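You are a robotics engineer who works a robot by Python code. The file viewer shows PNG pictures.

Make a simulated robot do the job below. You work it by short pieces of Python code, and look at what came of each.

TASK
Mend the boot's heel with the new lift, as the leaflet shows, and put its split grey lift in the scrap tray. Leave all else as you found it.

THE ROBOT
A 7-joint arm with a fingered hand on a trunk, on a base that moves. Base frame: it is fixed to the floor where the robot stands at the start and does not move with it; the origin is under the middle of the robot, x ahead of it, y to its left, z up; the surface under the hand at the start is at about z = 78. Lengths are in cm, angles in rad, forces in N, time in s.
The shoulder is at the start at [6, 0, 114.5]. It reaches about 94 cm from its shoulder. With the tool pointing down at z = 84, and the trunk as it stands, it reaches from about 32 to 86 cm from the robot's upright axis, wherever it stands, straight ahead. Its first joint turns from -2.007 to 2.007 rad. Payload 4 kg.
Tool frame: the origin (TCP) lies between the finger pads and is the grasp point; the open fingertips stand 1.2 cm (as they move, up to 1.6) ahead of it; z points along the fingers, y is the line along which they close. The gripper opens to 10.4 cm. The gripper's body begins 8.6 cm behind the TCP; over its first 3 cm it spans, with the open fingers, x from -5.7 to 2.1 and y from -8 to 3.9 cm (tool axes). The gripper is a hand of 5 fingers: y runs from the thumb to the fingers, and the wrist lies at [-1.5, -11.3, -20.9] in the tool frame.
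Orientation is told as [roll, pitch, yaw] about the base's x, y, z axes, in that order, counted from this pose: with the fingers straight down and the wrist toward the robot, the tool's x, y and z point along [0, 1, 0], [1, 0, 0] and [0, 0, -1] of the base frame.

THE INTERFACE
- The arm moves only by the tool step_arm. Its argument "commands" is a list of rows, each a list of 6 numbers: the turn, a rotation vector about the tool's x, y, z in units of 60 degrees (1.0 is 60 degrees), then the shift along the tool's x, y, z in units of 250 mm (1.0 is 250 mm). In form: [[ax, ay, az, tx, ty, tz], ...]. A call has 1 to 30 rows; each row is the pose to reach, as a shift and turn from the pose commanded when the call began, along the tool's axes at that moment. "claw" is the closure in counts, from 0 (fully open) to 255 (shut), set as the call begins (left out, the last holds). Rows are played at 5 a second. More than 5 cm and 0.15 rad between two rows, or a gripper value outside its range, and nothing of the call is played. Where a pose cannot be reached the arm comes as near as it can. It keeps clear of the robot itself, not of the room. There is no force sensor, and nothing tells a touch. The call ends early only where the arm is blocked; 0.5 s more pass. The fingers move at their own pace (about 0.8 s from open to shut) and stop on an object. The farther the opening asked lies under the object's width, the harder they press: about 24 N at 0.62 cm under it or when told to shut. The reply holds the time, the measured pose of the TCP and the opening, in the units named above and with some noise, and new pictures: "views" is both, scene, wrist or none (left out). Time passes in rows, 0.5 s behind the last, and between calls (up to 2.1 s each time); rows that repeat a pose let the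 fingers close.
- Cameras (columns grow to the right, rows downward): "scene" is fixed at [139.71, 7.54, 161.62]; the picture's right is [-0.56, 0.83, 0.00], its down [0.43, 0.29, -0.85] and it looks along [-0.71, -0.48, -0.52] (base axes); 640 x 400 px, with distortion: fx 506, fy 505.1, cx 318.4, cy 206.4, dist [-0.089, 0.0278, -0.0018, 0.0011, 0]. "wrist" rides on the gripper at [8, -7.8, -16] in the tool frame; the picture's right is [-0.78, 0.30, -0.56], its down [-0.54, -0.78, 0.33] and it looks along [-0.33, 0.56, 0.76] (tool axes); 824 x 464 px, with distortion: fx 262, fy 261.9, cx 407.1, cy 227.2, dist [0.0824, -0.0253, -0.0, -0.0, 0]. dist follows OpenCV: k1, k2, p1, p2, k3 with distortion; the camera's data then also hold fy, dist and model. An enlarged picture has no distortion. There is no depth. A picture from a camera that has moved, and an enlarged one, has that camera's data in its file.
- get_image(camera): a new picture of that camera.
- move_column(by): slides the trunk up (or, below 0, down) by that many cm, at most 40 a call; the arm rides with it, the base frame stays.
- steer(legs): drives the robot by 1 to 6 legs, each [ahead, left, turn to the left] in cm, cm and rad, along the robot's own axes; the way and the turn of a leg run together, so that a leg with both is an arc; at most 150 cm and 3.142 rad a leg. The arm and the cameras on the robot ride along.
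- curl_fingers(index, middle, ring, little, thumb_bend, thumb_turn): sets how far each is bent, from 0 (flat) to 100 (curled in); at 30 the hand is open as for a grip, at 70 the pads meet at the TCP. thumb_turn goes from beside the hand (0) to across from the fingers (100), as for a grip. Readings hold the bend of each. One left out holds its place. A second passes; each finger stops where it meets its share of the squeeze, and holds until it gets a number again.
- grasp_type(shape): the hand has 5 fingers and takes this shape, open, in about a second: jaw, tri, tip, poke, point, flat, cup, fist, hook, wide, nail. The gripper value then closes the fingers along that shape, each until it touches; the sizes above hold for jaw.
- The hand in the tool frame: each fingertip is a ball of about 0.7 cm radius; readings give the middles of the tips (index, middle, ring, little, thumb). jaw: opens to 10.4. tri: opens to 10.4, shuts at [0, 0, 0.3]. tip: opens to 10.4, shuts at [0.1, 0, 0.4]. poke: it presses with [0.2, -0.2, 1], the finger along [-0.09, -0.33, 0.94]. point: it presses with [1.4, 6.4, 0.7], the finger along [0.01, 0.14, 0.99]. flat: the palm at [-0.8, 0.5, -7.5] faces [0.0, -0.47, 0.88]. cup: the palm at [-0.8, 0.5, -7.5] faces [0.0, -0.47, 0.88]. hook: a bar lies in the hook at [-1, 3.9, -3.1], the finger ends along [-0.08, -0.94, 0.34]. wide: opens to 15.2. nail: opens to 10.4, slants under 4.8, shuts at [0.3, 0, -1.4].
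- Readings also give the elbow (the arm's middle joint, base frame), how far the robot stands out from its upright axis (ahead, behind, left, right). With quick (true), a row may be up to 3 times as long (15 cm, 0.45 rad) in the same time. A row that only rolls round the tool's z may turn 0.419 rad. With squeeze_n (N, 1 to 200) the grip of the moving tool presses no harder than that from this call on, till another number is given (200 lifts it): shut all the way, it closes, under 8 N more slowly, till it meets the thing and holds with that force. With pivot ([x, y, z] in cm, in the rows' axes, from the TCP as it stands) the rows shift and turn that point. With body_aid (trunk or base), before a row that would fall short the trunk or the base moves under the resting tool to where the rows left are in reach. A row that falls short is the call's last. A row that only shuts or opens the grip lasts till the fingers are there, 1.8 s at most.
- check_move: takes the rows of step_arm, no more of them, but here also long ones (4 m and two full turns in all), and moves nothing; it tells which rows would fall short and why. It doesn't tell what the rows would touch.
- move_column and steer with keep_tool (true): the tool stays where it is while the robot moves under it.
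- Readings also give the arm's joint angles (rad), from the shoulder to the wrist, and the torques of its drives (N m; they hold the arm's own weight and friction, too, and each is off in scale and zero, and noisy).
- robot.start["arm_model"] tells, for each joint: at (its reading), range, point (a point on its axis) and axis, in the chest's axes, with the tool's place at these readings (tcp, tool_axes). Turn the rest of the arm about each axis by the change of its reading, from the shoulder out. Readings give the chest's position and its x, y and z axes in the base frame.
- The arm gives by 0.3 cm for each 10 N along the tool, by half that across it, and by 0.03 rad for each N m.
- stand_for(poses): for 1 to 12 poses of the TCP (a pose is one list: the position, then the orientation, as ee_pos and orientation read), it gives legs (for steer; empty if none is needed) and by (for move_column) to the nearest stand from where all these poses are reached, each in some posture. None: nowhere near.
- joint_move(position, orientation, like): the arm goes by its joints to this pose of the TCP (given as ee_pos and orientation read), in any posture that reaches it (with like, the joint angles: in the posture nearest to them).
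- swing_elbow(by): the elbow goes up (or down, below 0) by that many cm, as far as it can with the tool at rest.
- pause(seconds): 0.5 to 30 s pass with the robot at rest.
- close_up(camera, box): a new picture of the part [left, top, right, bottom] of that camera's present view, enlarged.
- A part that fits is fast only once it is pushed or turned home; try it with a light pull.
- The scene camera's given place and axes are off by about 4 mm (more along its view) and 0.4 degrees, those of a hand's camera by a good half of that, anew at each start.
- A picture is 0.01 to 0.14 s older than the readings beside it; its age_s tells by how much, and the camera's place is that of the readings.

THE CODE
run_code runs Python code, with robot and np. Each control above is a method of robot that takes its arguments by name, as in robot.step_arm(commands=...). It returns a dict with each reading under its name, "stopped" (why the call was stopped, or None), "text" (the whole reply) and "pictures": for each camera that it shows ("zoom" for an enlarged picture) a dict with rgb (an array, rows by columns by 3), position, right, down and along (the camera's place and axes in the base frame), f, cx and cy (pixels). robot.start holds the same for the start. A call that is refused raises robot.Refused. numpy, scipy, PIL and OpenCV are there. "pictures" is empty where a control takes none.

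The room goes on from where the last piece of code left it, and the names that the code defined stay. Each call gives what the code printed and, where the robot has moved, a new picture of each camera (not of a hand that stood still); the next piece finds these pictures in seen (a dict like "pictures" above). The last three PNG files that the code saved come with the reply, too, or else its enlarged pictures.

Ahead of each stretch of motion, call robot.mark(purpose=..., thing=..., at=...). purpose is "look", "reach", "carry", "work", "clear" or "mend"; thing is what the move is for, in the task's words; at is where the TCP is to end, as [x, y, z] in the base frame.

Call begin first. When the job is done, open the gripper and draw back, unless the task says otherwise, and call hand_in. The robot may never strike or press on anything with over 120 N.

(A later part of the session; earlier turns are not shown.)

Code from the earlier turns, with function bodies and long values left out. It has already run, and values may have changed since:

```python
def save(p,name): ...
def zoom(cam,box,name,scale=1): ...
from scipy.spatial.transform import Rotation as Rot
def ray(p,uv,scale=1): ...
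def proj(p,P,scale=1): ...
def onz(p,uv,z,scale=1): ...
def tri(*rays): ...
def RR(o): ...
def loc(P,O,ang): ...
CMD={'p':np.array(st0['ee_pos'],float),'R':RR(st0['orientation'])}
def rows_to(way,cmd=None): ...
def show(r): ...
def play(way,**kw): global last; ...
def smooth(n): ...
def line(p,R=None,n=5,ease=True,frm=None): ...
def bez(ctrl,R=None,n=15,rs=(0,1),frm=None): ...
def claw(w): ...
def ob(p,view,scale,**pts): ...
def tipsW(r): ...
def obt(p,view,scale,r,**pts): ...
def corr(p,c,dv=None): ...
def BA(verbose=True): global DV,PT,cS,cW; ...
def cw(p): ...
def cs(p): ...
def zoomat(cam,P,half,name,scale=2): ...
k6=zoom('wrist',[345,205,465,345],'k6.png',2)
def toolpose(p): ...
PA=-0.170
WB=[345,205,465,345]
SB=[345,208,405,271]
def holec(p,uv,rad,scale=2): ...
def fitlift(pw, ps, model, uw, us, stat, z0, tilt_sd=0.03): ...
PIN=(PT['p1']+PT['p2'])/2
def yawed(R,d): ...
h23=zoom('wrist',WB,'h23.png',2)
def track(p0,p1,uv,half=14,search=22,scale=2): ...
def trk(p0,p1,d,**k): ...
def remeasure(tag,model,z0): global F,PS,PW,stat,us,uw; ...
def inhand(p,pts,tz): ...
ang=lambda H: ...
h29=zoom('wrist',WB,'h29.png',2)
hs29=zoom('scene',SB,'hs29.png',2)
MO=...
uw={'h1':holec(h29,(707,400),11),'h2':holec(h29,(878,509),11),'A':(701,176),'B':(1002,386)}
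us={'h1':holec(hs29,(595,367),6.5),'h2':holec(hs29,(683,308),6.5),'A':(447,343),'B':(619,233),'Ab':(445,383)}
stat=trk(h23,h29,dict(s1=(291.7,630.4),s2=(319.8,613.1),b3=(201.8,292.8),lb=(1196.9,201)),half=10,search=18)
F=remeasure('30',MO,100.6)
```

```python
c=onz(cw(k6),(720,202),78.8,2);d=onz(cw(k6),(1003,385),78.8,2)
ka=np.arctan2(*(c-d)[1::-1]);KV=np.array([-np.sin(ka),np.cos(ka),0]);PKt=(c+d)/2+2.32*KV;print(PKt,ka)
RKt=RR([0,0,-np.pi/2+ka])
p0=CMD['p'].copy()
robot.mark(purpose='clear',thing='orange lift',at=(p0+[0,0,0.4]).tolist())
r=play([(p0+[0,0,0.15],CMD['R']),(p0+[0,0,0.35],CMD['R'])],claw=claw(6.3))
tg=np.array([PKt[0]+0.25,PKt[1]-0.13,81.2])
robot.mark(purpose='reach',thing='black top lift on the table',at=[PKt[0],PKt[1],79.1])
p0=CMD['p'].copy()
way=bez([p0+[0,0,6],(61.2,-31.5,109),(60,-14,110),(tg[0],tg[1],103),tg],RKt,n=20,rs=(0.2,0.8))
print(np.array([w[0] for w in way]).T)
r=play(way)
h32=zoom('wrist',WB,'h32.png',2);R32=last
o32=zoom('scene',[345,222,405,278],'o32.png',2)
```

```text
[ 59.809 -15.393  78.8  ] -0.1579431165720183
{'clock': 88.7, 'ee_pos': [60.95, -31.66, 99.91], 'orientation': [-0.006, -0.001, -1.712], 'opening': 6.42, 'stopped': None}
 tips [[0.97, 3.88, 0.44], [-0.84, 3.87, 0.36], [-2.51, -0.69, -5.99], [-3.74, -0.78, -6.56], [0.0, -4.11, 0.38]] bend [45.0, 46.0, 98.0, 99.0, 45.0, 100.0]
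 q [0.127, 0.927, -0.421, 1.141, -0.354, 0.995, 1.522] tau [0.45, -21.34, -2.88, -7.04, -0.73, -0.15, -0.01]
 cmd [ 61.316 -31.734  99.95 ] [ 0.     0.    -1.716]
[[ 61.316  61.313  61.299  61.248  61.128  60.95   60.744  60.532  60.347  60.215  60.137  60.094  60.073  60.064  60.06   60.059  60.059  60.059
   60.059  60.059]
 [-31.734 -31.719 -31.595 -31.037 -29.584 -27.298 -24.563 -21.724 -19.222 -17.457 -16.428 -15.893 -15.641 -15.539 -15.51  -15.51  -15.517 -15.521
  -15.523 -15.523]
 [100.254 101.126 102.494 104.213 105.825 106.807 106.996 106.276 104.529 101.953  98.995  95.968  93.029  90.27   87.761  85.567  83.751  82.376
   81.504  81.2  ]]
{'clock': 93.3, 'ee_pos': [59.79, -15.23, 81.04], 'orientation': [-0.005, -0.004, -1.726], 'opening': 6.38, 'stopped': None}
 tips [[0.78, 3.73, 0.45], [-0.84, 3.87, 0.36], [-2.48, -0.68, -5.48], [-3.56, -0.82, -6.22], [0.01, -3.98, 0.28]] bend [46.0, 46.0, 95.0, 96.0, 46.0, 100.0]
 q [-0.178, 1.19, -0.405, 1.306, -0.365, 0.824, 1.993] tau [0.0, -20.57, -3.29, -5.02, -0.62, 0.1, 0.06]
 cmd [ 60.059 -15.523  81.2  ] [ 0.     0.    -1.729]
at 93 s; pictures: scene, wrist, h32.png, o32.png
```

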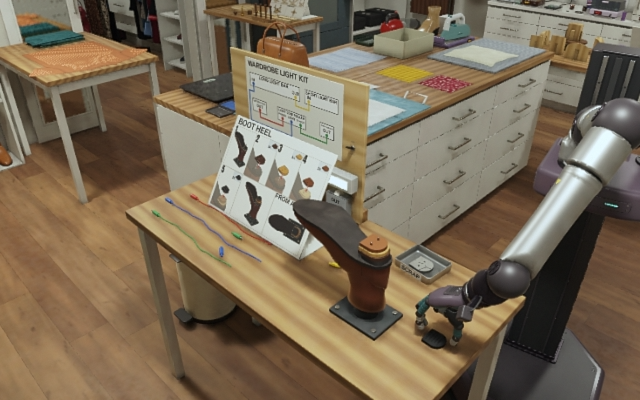

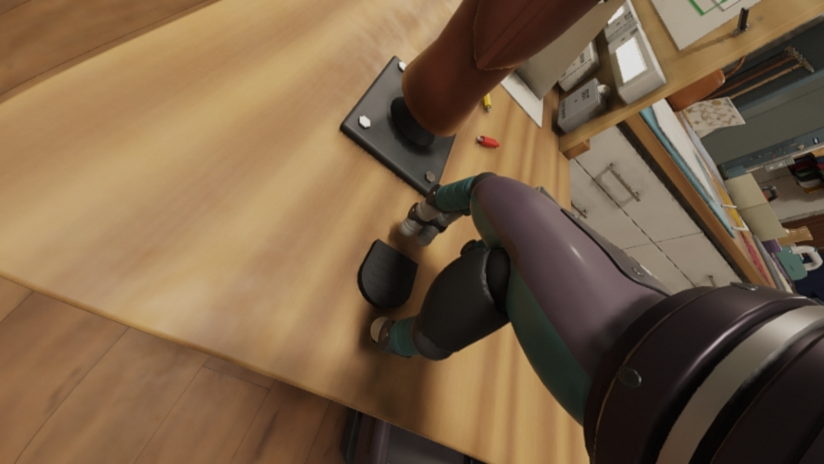

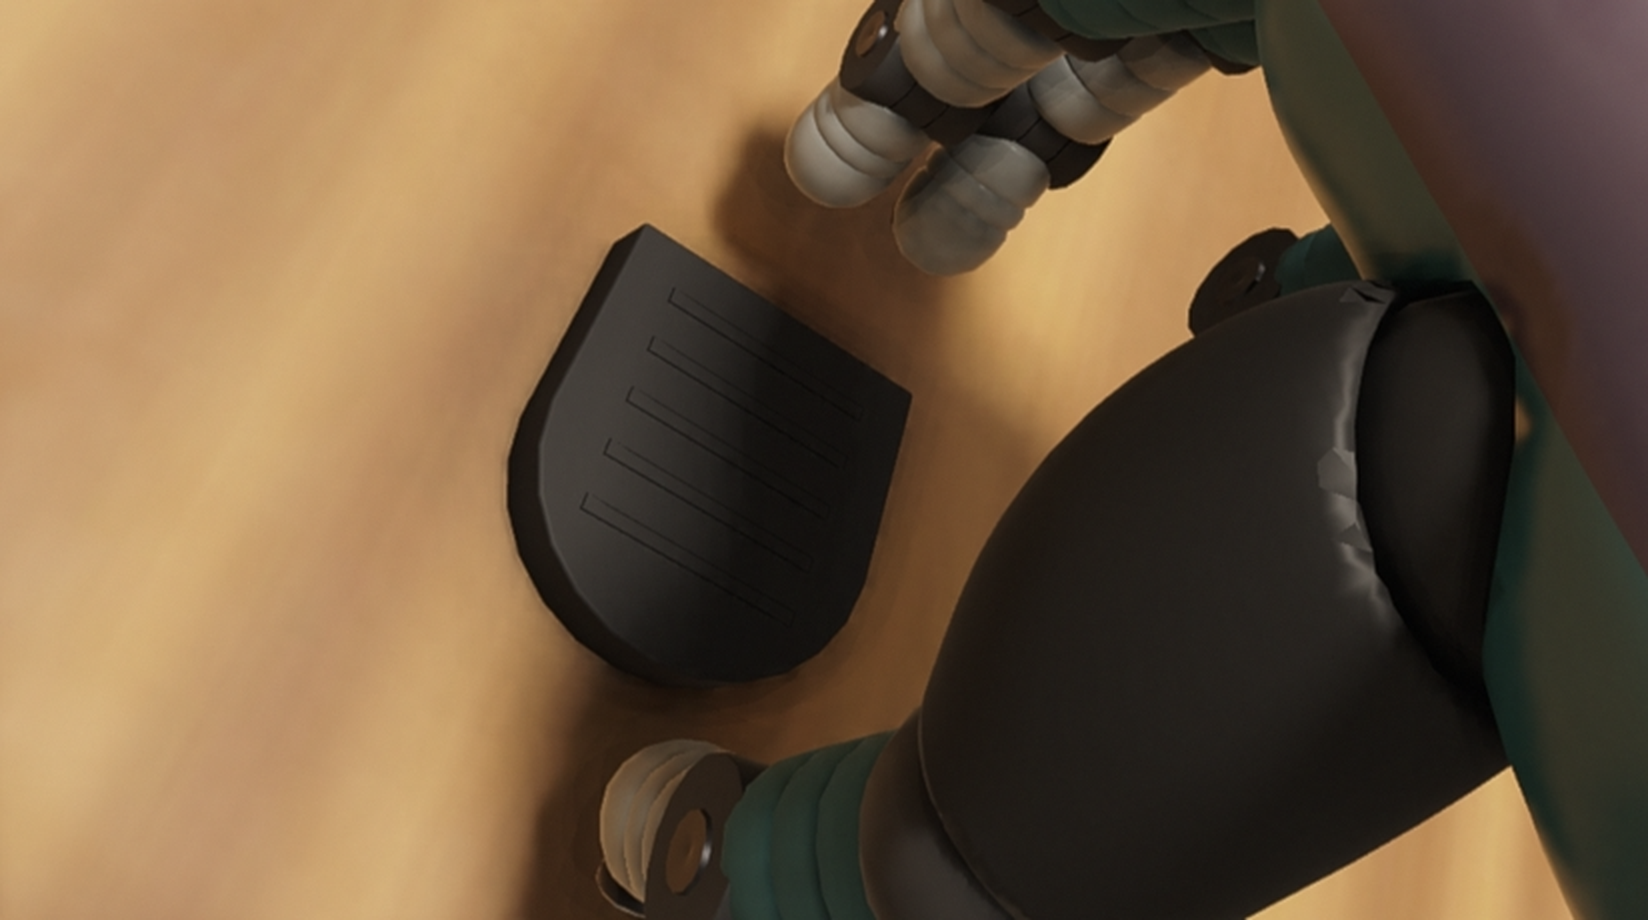

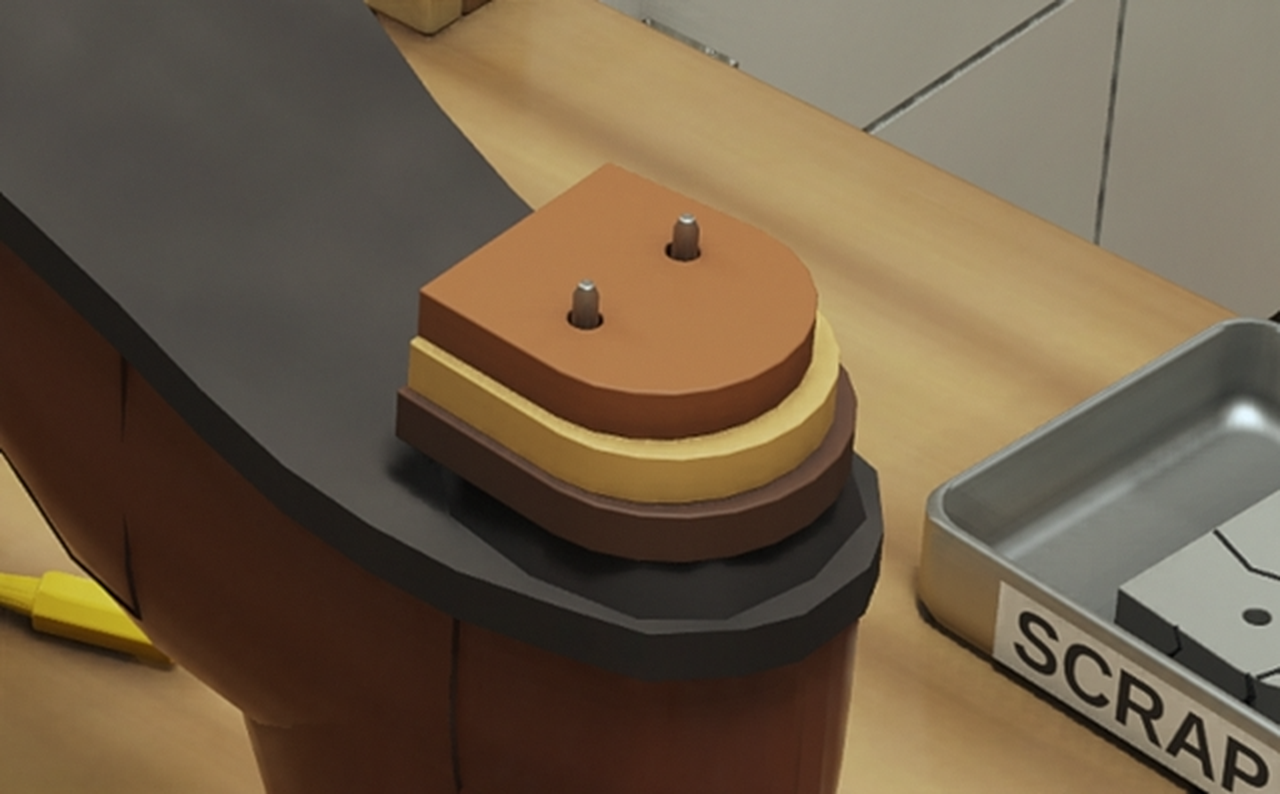

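```python
c=onz(cw(h32),(646,223),78.8,2);d=onz(cw(h32),(912,395),78.8,2)
pc,_=toolpose(h32);ctr=(c+d)/2+2.32*KV;print(ctr,pc,np.linalg.norm(c-d),np.arctan2(*(c-d)[1::-1]))
tg=CMD['p']+np.r_[(ctr-pc)[:2]*0.7,0];tg[2]=79.06;print(tg)
r=play(line(tg,None,n=5))
r=play([(tg,CMD['R'])]*4,claw=255,squeeze_n=22)
h33=zoom('wrist',WB,'h33.png',2);R33=last
```

```text
[ 59.818 -15.512  78.8  ] [ 59.912 -15.266  81.175] 4.2957628569722335 -0.15790305638506708
[ 59.994 -15.695  79.06 ]
{'clock': 94.5, 'ee_pos': [59.91, -15.62, 79.17], 'orientation': [-0.005, -0.004, -1.726], 'opening': 6.38, 'stopped': None}
 tips [[0.78, 3.73, 0.45], [-0.84, 3.87, 0.36], [-2.48, -0.68, -5.48], [-3.56, -0.82, -6.22], [0.01, -3.98, 0.28]] bend [46.0, 46.0, 95.0, 96.0, 46.0, 100.0]
 q [-0.161, 1.236, -0.387, 1.281, -0.384, 0.806, 2.019] tau [0.85, -20.05, -2.93, -4.44, -0.59, 0.02, 0.03]
 cmd [ 59.994 -15.695  79.06 ] [ 0.     0.    -1.729]
{'clock': 95.9, 'ee_pos': [59.93, -15.67, 79.19], 'orientation': [-0.003, -0.005, -1.728], 'opening': 4.17, 'stopped': None}
 tips [[0.9, 2.58, 0.5], [-0.9, 2.55, 0.43], [-2.47, -0.7, -5.55], [-3.56, -0.82, -6.22], [-0.05, -3.25, 0.29]] bend [55.0, 56.0, 95.0, 96.0, 53.0, 100.0]
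 q [-0.161, 1.236, -0.389, 1.279, -0.384, 0.806, 2.021] tau [0.37, -19.7, -2.19, -3.95, -0.34, 0.14, -0.06]
 cmd [ 59.994 -15.695  79.06 ] [ 0.     0.    -1.729]
at 96 s; pictures: scene, wrist, h33.png
```

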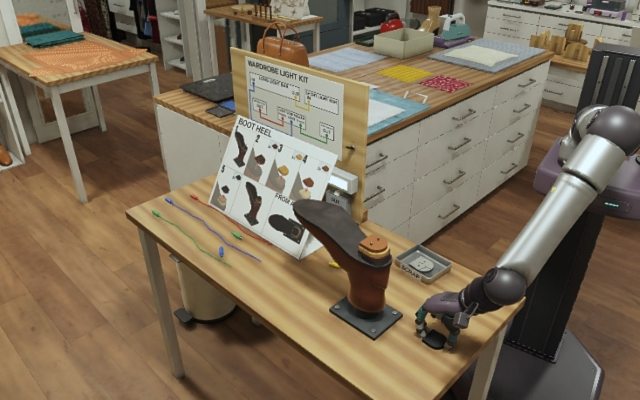

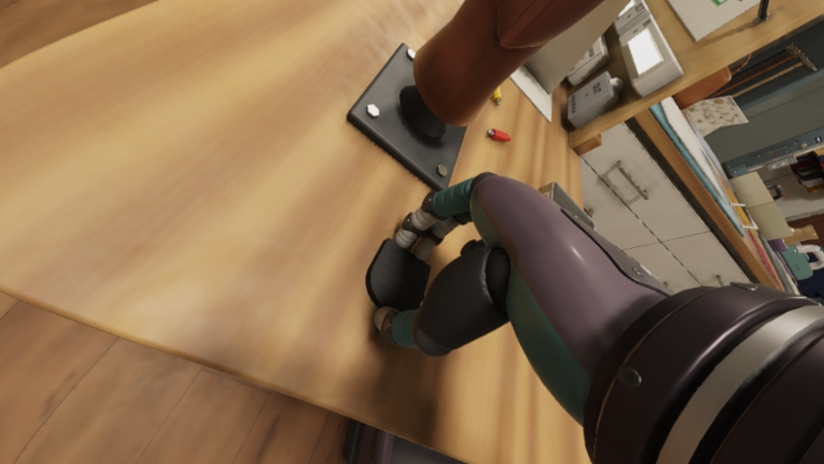

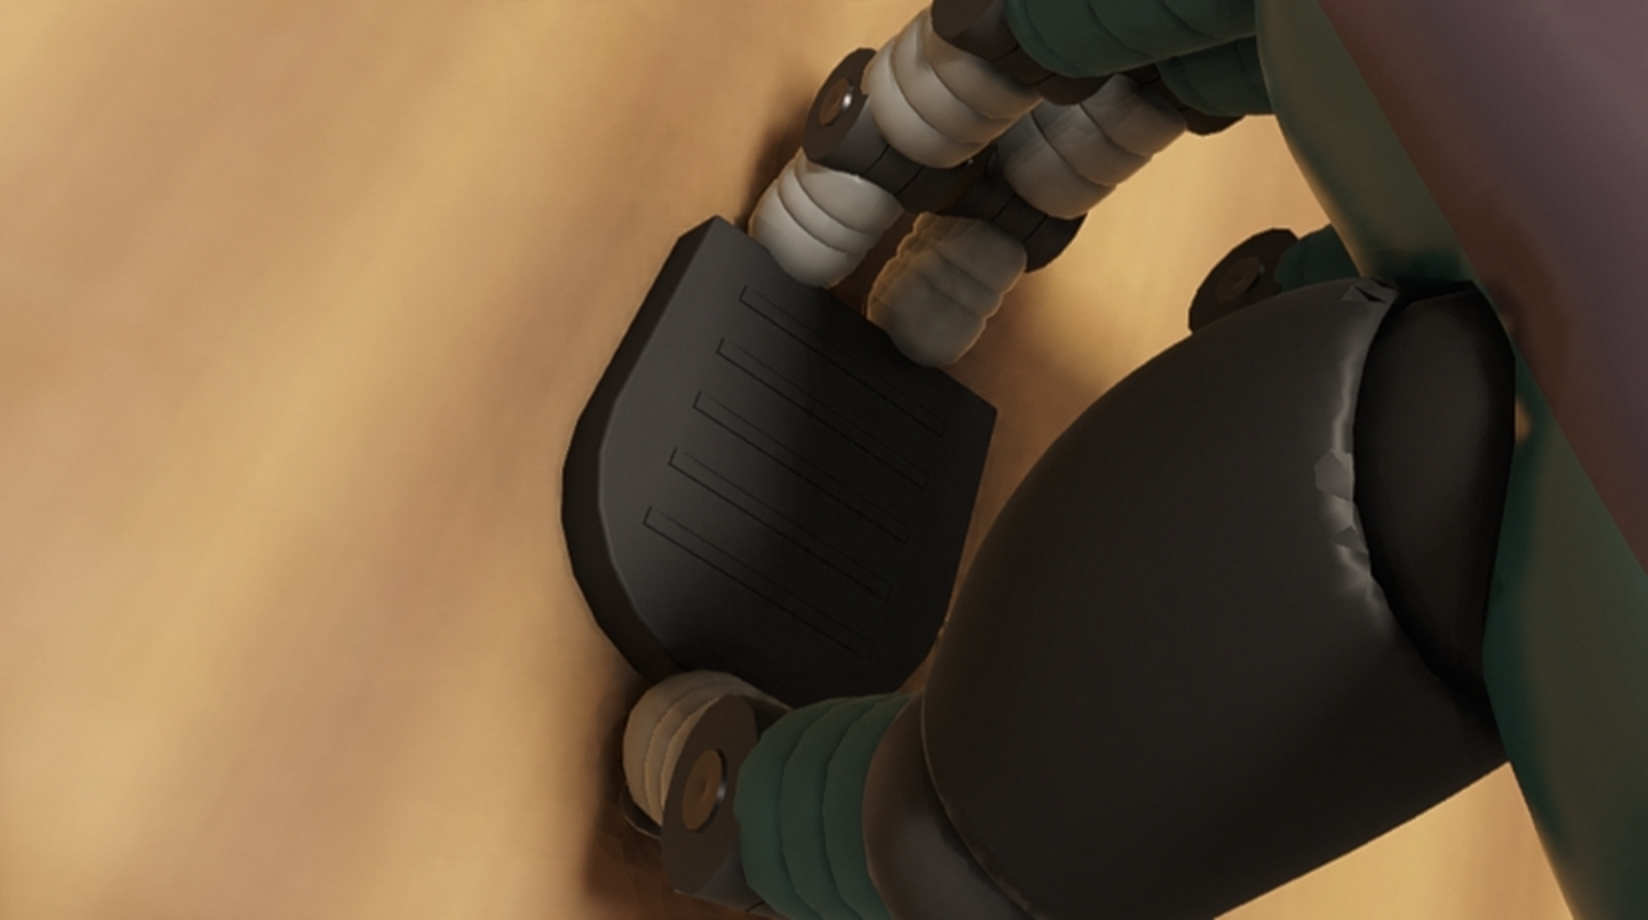

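```python
Ck=inhand(h33,[(718,215),(997,410)],0.36);ak=ang(Ck)
hk=Ck.mean(0)+2.31*np.array([np.sin(ak),-np.cos(ak),0]);print(Ck,ak,hk,np.linalg.norm(Ck[0]-Ck[1]))
Ho2=inhand(h29,[(707,400),(878,509)],0.30)
Rref=RR([0,0,-1.720]);Pref=np.array([61.28,-31.69,101.8])
RK=yawed(Rref,ak-ang(Ho2));hov=Pref+Rref@Ho2.mean(0)-RK@hk;print(hov,ang(Ho2))
robot.mark(purpose='carry',thing='black top lift back to the heel pins',at=hov.tolist())
p0=CMD['p'].copy()
way=bez([p0+[0,0,24],(60,-15,109),(61.3,-31.8,108.5),hov+[0,0,3],hov],RK,n=23,rs=(0.2,0.8))
r=play([(p0+[0,0,0.1],CMD['R'])]+way+[way[-1]])
h34=zoom('wrist',WB,'h34.png',2);R34=last
hs34=zoom('scene',SB,'hs34.png',2)
```

```text
[[ 2.03   1.989  0.36 ]
 [-2.203  1.839  0.36 ]] 0.035378233174023374 [-0.005 -0.395  0.36 ] 4.236056824036821
[ 61.406 -32.024 101.86 ] 0.022656158055122836
{'clock': 101.2, 'ee_pos': [61.12, -31.82, 101.86], 'orientation': [-0.002, -0.001, -1.704], 'opening': 3.69, 'stopped': None}
 tips [[0.89, 2.46, 0.37], [-0.74, 2.53, 0.44], [-2.42, -0.47, -6.6], [-3.67, -0.59, -7.1], [-0.1, -3.15, 0.27]] bend [56.0, 56.0, 100.0, 100.0, 55.0, 100.0]
 q [0.131, 0.904, -0.426, 1.126, -0.349, 1.016, 1.492] tau [0.21, -20.83, -3.1, -6.86, -0.81, -0.27, 0.06]
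 cmd [ 61.406 -32.024 101.86 ] [ 0.     0.    -1.707]
at 101 s; pictures: scene, wrist, h34.png, hs34.png
```

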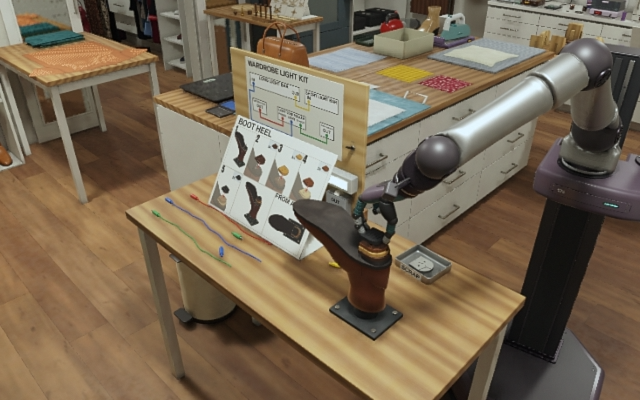

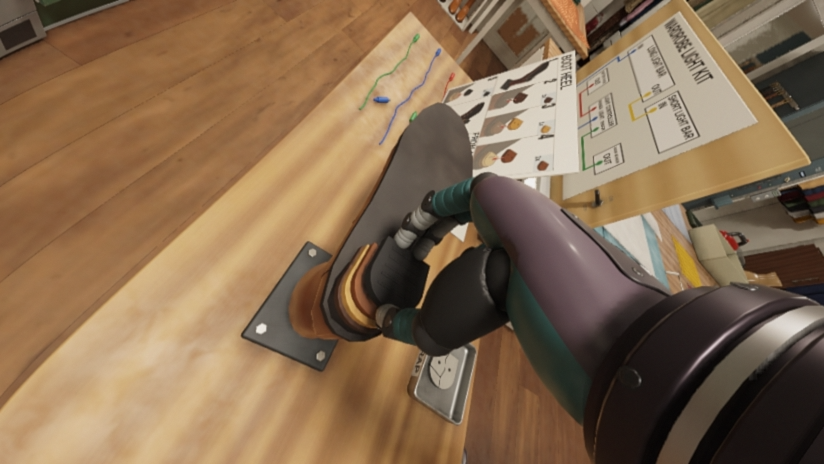

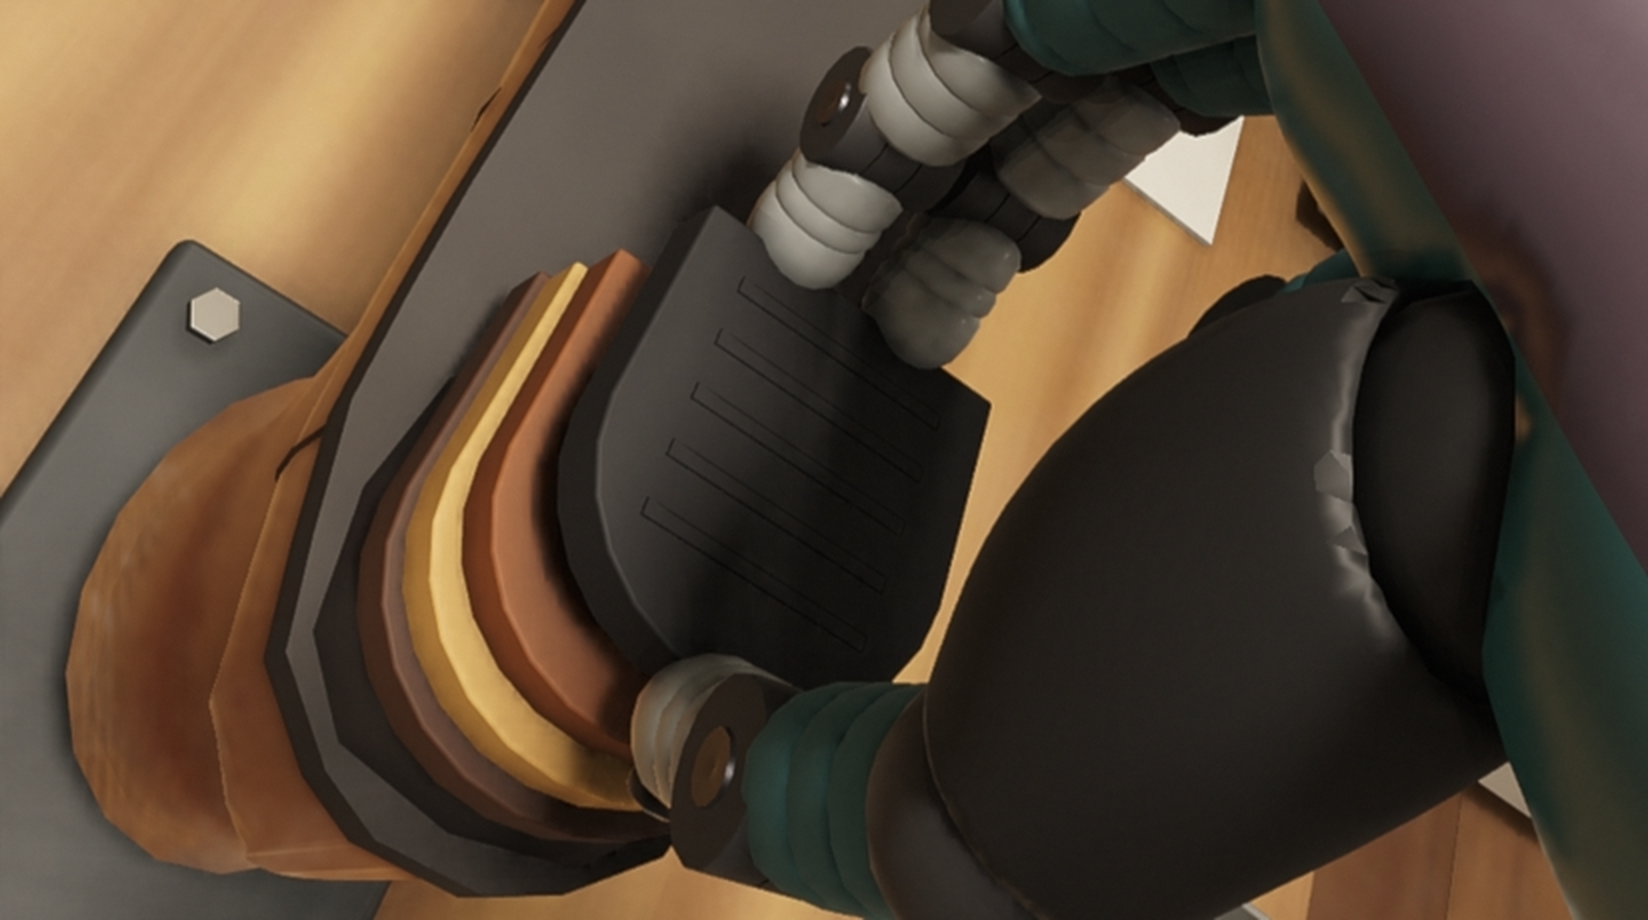

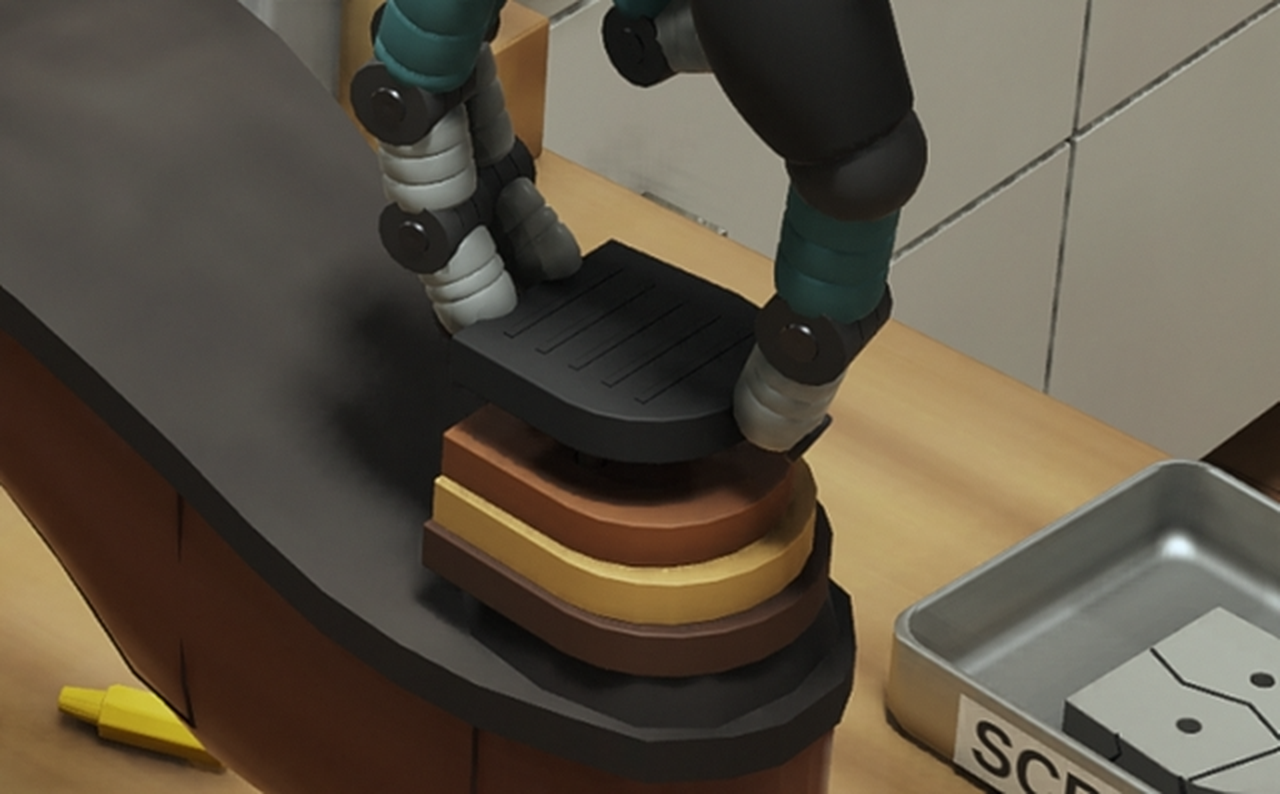

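```python
Rz=Rot.from_rotvec([0,0,PA]).as_matrix()
MK={k:Rz.T@(PT[k]-np.r_[PIN[:2],100.57]) for k in ('A','B','g1','g3')};print(MK)
uw={'A':(715,204),'B':(991,404),'g1':(641,513),'g3':(742,277)}
us={'A':(452,336),'B':(612,239),'g1':(643,404),'g3':(504,334)}
stat=trk(h29,h34,dict(s1=(289,631),s2=(317.3,614.8),b3=(211.7,298.3),lb=(1205,226.7)),half=10,search=18);stat['bN']=(538,272);print(stat)
PW,PS=h34,hs34
F=fitlift(h34,hs34,MK,uw,us,stat,101.5)
```

```text
{'A': array([ 2.093, -2.314, -0.013]), 'B': array([-2.184, -2.3  ,  0.013]), 'g1': array([1.437, 1.253, 0.027]), 'g3': array([ 1.458, -1.719,  0.06 ])}
{'s1': array([285.669, 653.203]), 's2': array([314.2  , 637.322]), 'b3': array([215.637, 313.584]), 'lb': array([1213.04 ,  242.707]), 'bN': (538, 272)}
top centre [ 61.289 -31.606 101.464] rpy [ 0.007 -0.026 -0.166] sd [0.029 0.02  0.035 0.008 0.007 0.004] 
 dv [-0.091 -0.157  0.05  -0.    -0.    -0.001] res [-0.2  0.4  0.2 -2.4 -1.   1.  -0.2  0.4  1.1  0.1 -0.5  0.6  0.4  0.  -0.4  0.4  0.6 -0.3 -0.3  0.5 -0.1  0.4 -0.3 -0.1 -0.5 -1.1]
bottom centre - pin tips [ 0.083 -0.048  0.308]  yaw err 0.0036520395032361985
at 101 s; pictures: none, as the robot has not moved
```

```python
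robot.mark(purpose='work',thing='black top lift: press it onto the pins',at=[61.15,-31.85,100.9])
Rn=Rot.from_rotvec([0,0.016,0]).as_matrix()@CMD['R']
r=play(line(CMD['p']+[-0.03,0.02,-0.75],Rn,n=4,ease=False))
def remeasure(tag,model,z0):
    global stat,uw,us,PW,PS,F
    pw=zoom('wrist',WB,'hw_%s.png'%tag,2);ps=zoom('scene',SB,'hs_%s.png'%tag,2)
    stat=trk(PW,pw,stat,half=10,search=20);uw=trk(PW,pw,uw,search=8);us=trk(PS,ps,us,half=12,search=28);PW,PS=pw,ps
    print(uw,us);F=fitlift(pw,ps,model,uw,us,stat,z0);return F
F=remeasure('35',MK,100.8)
```

```text
{'clock': 102.1, 'ee_pos': [61.31, -31.83, 101.35], 'orientation': [-0.014, -0.003, -1.704], 'opening': 3.68, 'stopped': None}
 tips [[0.89, 2.46, 0.37], [-0.74, 2.53, 0.44], [-2.42, -0.47, -6.6], [-3.67, -0.59, -7.1], [-0.1, -3.15, 0.27]] bend [56.0, 56.0, 100.0, 100.0, 55.0, 100.0]
 q [0.147, 0.916, -0.398, 1.108, -0.372, 1.035, 1.499] tau [0.83, -20.11, -2.32, -7.18, -0.68, -0.41, -0.01]
 cmd [ 61.376 -32.004 101.11 ] [-0.016 -0.002 -1.707]
{'A': array([715.61, 205.47]), 'B': array([994.427, 404.44 ]), 'g1': array([643.181, 515.027]), 'g3': array([743.429, 279.128])} {'A': array([452.045, 365.163]), 'B': array([611.726, 262.496]), 'g1': array([641.838, 433.487]), 'g3': array([502.332, 362.375])}
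top centre [ 61.344 -31.561 100.965] rpy [ 0.004 -0.002 -0.164] sd [0.03  0.02  0.036 0.008 0.007 0.004] 
 dv [ 0.012 -0.098  0.013 -0.    -0.002 -0.002] res [-0.   0.7 -0.1 -2.6 -1.   0.7  0.   0.4  0.8 -0.1 -0.2  0.9  0.3  0.2 -0.7  0.4  0.6 -0.5 -0.8  0.6 -0.6  0.4 -0.2 -0.4  0.  -1. ]
bottom centre - pin tips [ 0.116 -0.002 -0.192]  yaw err 0.005853747606870574
at 102 s; pictures: scene, wrist, hw_35.png, hs_35.png
```

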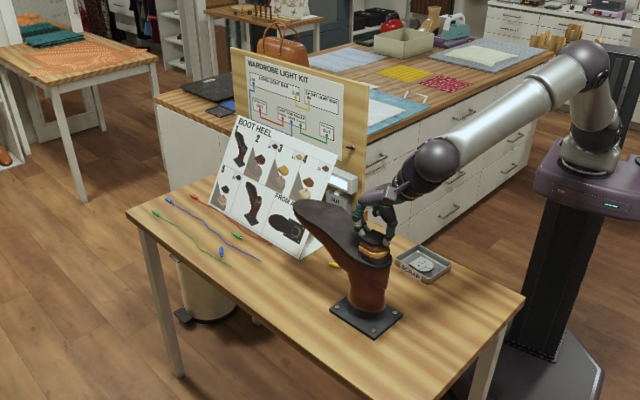

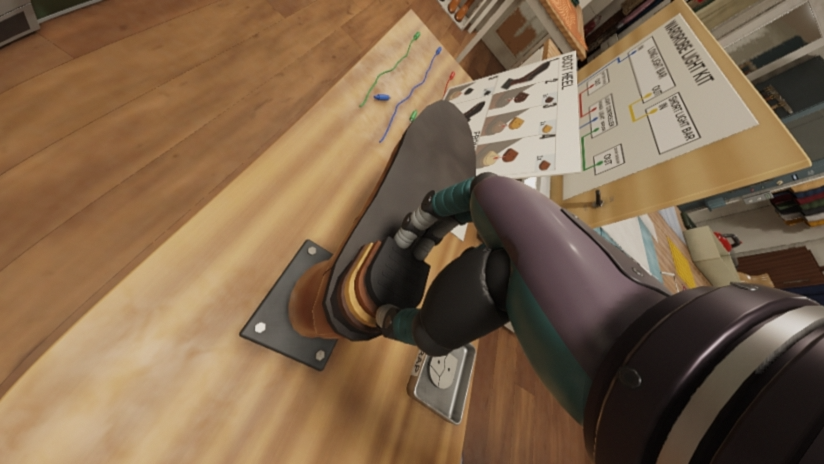

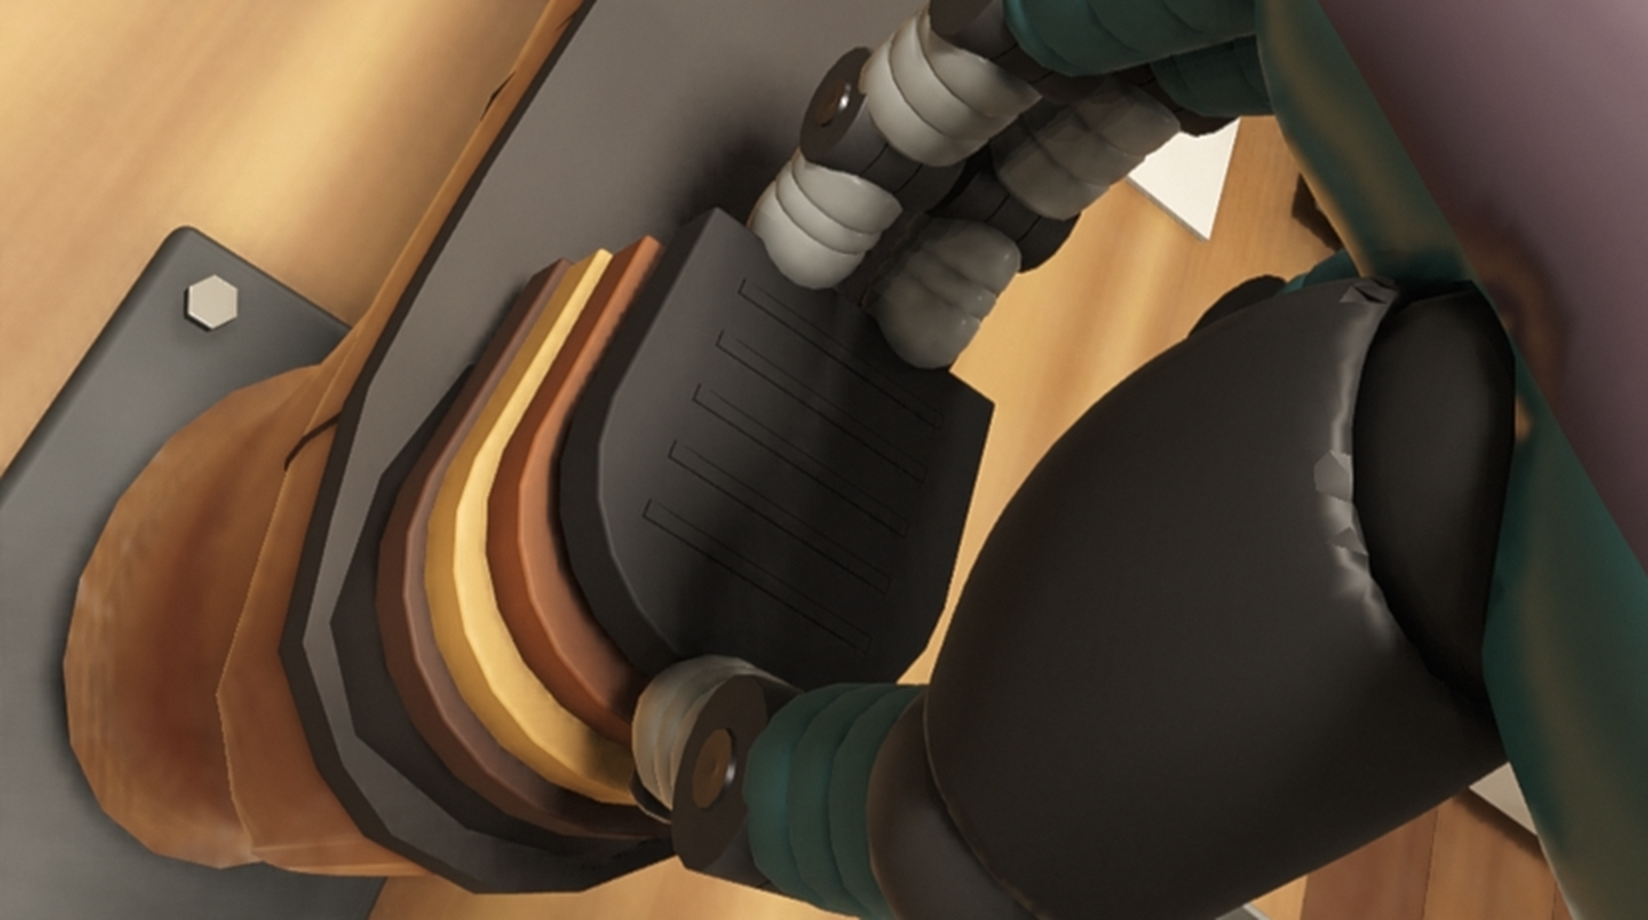

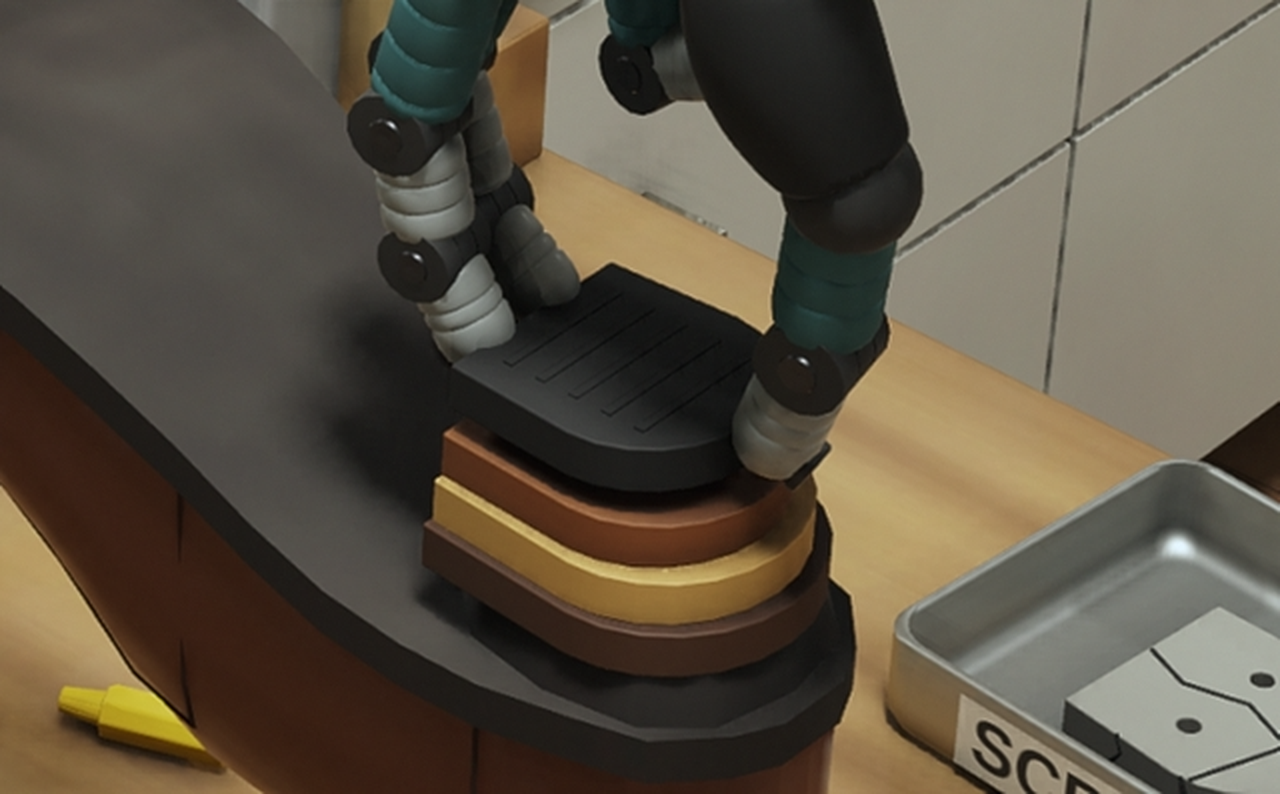

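```python
p0=CMD['p'].copy()
r=play([(p0+d,CMD['R']) for d in ([-0.1,-0.01,-0.05],[-0.12,-0.02,-0.25],[-0.12,-0.02,-0.45],[-0.12,-0.02,-0.62],[-0.12,-0.02,-0.7])])
F=remeasure('36',MK,100.6)
```

```text
{'clock': 103.2, 'ee_pos': [61.05, -31.9, 100.86], 'orientation': [-0.014, -0.003, -1.704], 'opening': 3.68, 'stopped': None}
 tips [[0.89, 2.46, 0.37], [-0.74, 2.53, 0.44], [-2.42, -0.47, -6.6], [-3.67, -0.59, -7.1], [-0.1, -3.15, 0.27]] bend [56.0, 57.0, 100.0, 100.0, 55.0, 100.0]
 q [0.147, 0.922, -0.398, 1.114, -0.372, 1.023, 1.504] tau [1.1, -17.32, -2.41, -5.34, -0.45, -0.39, 0.0]
 cmd [ 61.256 -32.024 100.41 ] [-0.016 -0.002 -1.707]
{'A': array([718.851, 203.693]), 'B': array([997.95, 403.3 ]), 'g1': array([645.635, 514.635]), 'g3': array([747.107, 277.456])} {'A': array([451.208, 381.843]), 'B': array([611.686, 278.182]), 'g1': array([641.853, 450.003]), 'g3': array([502.093, 377.674])}
top centre [ 61.246 -31.593 100.557] rpy [ 0.001 -0.002 -0.164] sd [0.029 0.02  0.036 0.008 0.007 0.004] 
 dv [-0.012 -0.002  0.037  0.    -0.001 -0.001] res [-0.1  0.9 -0.3 -2.1 -1.1  0.4  0.4  0.2  0.9  0.4 -0.2  0.8  0.5  0.1 -0.5  0.1  0.3 -0.5 -0.   0.1 -0.7  0.6 -0.4 -0.4  0.3 -0.4]
bottom centre - pin tips [ 0.018 -0.036 -0.599]  yaw err 0.005528295844269365
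at 103 s; pictures: scene, wrist, hw_36.png, hs_36.png
```

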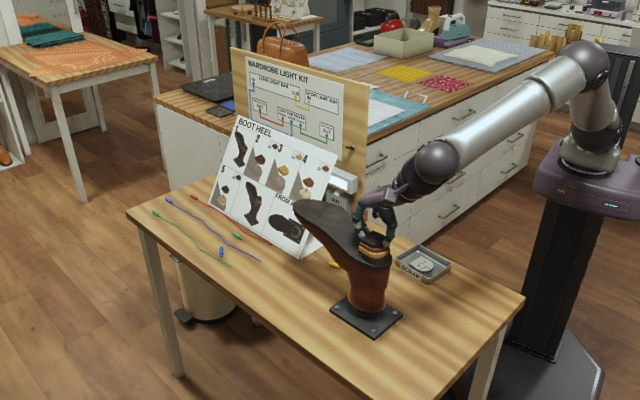

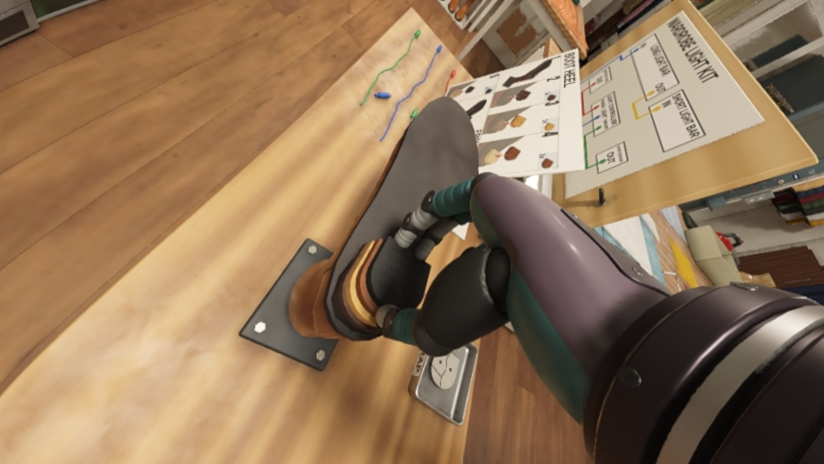

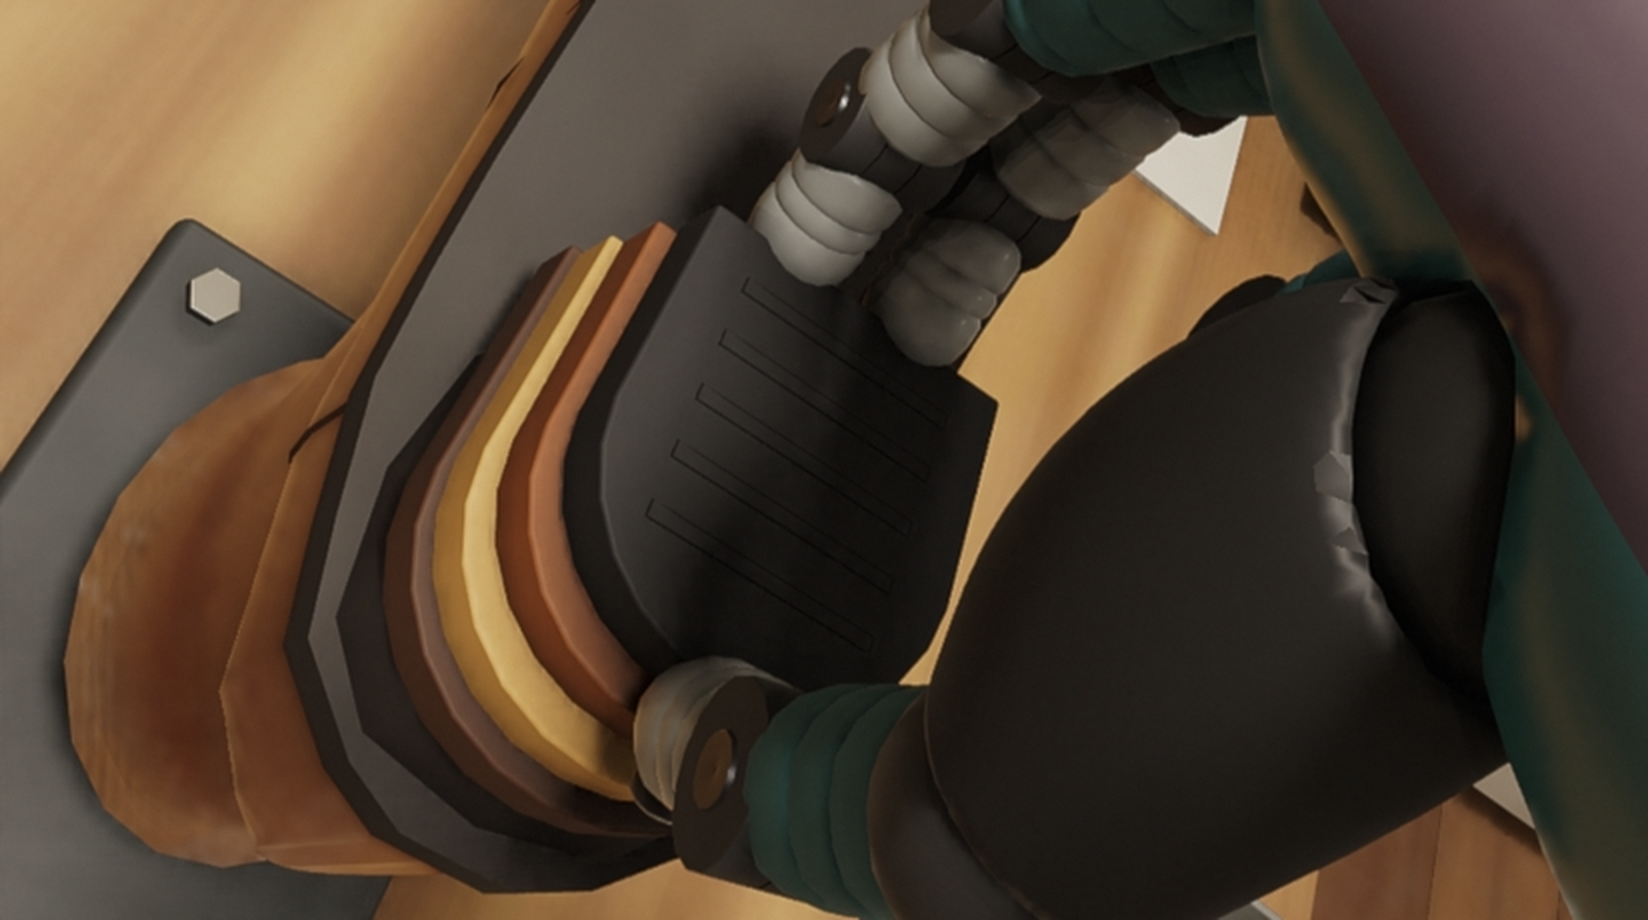

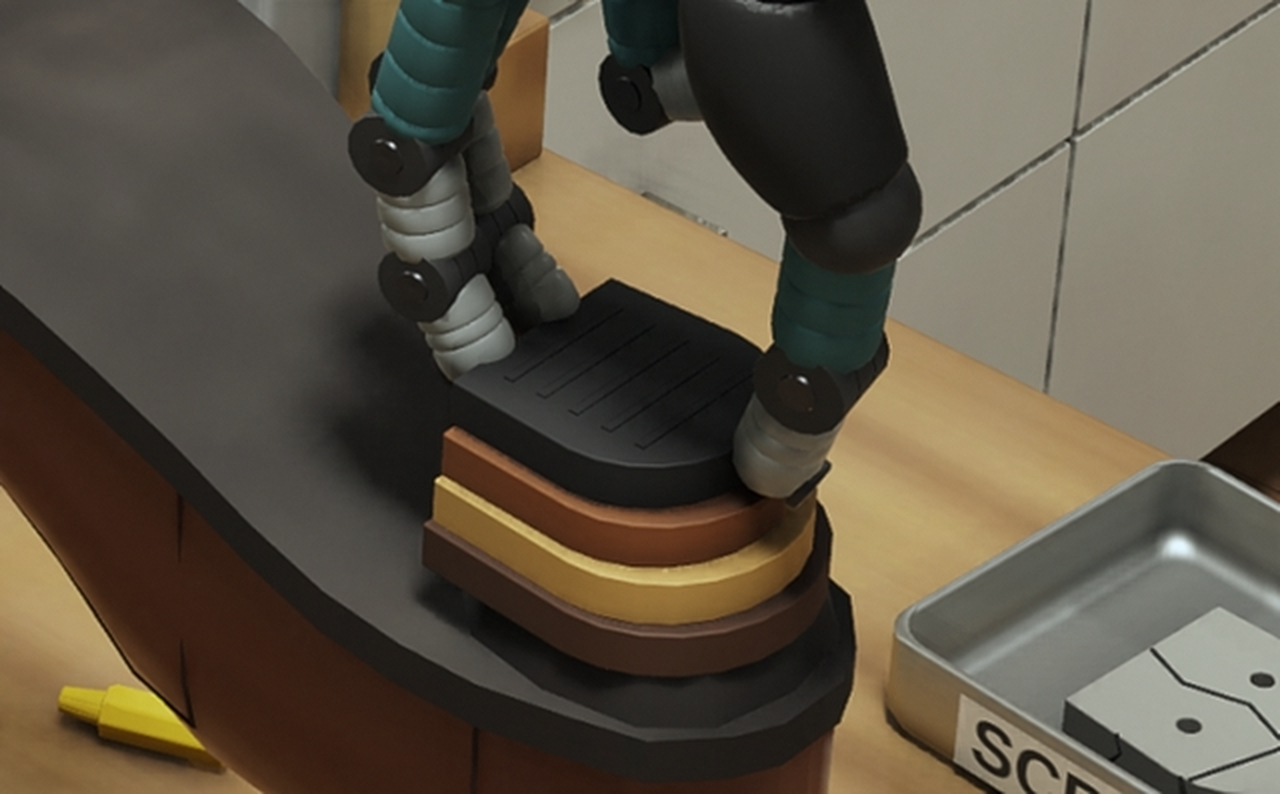

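```python
p0=CMD['p'].copy()
r=play([(p0+[0,0,d],CMD['R']) for d in (-0.2,-0.35,-0.35)])
F=remeasure('37',MK,100.6)
robot.mark(purpose='work',thing='black top lift: light pull to check the fit',at=[61.1,-31.9,101.1])
r=play([(np.r_[p0[:2],z],CMD['R']) for z in (100.5,100.85,101.05,101.15)])
F=remeasure('38',MK,100.6)
```

```text
{'clock': 103.9, 'ee_pos': [61.14, -31.85, 100.77], 'orientation': [-0.015, -0.005, -1.707], 'opening': 3.69, 'stopped': None}
 tips [[0.89, 2.46, 0.37], [-0.82, 2.38, 0.39], [-2.42, -0.47, -6.6], [-3.67, -0.59, -7.1], [-0.08, -3.09, 0.27]] bend [56.0, 57.0, 100.0, 100.0, 55.0, 100.0]
 q [0.147, 0.927, -0.4, 1.108, -0.372, 1.025, 1.506] tau [0.38, -15.51, -1.07, -5.11, 0.1, -0.65, 0.06]
 cmd [ 61.256 -32.024 100.06 ] [-0.016 -0.002 -1.707]
{'A': array([723.291, 206.188]), 'B': array([1003.935,  406.189]), 'g1': array([651.813, 518.686]), 'g3': array([753.228, 280.886])} {'A': array([449.247, 383.223]), 'B': array([611.771, 278.354]), 'g1': array([641.694, 450.172]), 'g3': array([501.685, 377.592])}
top centre [ 61.247 -31.599 100.551] rpy [ 0.003  0.001 -0.165] sd [0.029 0.02  0.036 0.008 0.007 0.004] 
 dv [-0.1   -0.122  0.078 -0.    -0.001 -0.001] res [ 0.1  1.3 -0.2 -2.1 -1.1  0.3 -0.2  0.3  1.4  0.2  0.2  1.2  0.4 -0.1 -0.4 -0.2 -0.2 -0.8  1.  -0.4 -0.9  0.5 -0.5 -0.3  0.3 -0. ]
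bottom centre - pin tips [ 0.016 -0.04  -0.605]  yaw err 0.004926759384581425
{'clock': 104.8, 'ee_pos': [61.17, -31.92, 100.97], 'orientation': [-0.017, -0.002, -1.703], 'opening': 3.66, 'stopped': None}
 tips [[0.89, 2.46, 0.37], [-0.8, 2.59, 0.35], [-2.42, -0.47, -6.6], [-3.67, -0.59, -7.1], [-0.08, -3.09, 0.27]] bend [56.0, 57.0, 100.0, 100.0, 55.0, 100.0]
 q [0.147, 0.92, -0.4, 1.112, -0.37, 1.03, 1.499] tau [1.01, -22.86, -2.81, -8.05, -0.91, -0.4, 0.02]
 cmd [ 61.256 -32.024 101.15 ] [-0.016 -0.002 -1.707]
{'A': array([714.666, 208.983]), 'B': array([993.377, 407.891]), 'g1': array([641.263, 519.664]), 'g3': array([743.324, 282.902])} {'A': array([452.311, 380.127]), 'B': array([611.785, 278.291]), 'g1': array([641.726, 450.174]), 'g3': array([503.309, 377.546])}
top centre [ 61.259 -31.576 100.572] rpy [-0.003 -0.005 -0.165] sd [0.029 0.02  0.036 0.008 0.007 0.004] 
 dv [-0.027 -0.062  0.046  0.001 -0.002 -0.   ] res [ 0.1  1.  -0.2 -2.1 -1.   0.5 -0.2  0.2  0.8 -0.   0.2  0.7  0.3  0.1 -0.5  0.4  0.2 -0.7 -0.4  0.8 -0.3  0.4  0.1 -0.4 -0.1 -0.7]
bottom centre - pin tips [ 0.032 -0.023 -0.584]  yaw err 0.005097157275709946
at 105 s; pictures: scene, wrist, hs_37.png, hw_38.png, hs_38.png
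```

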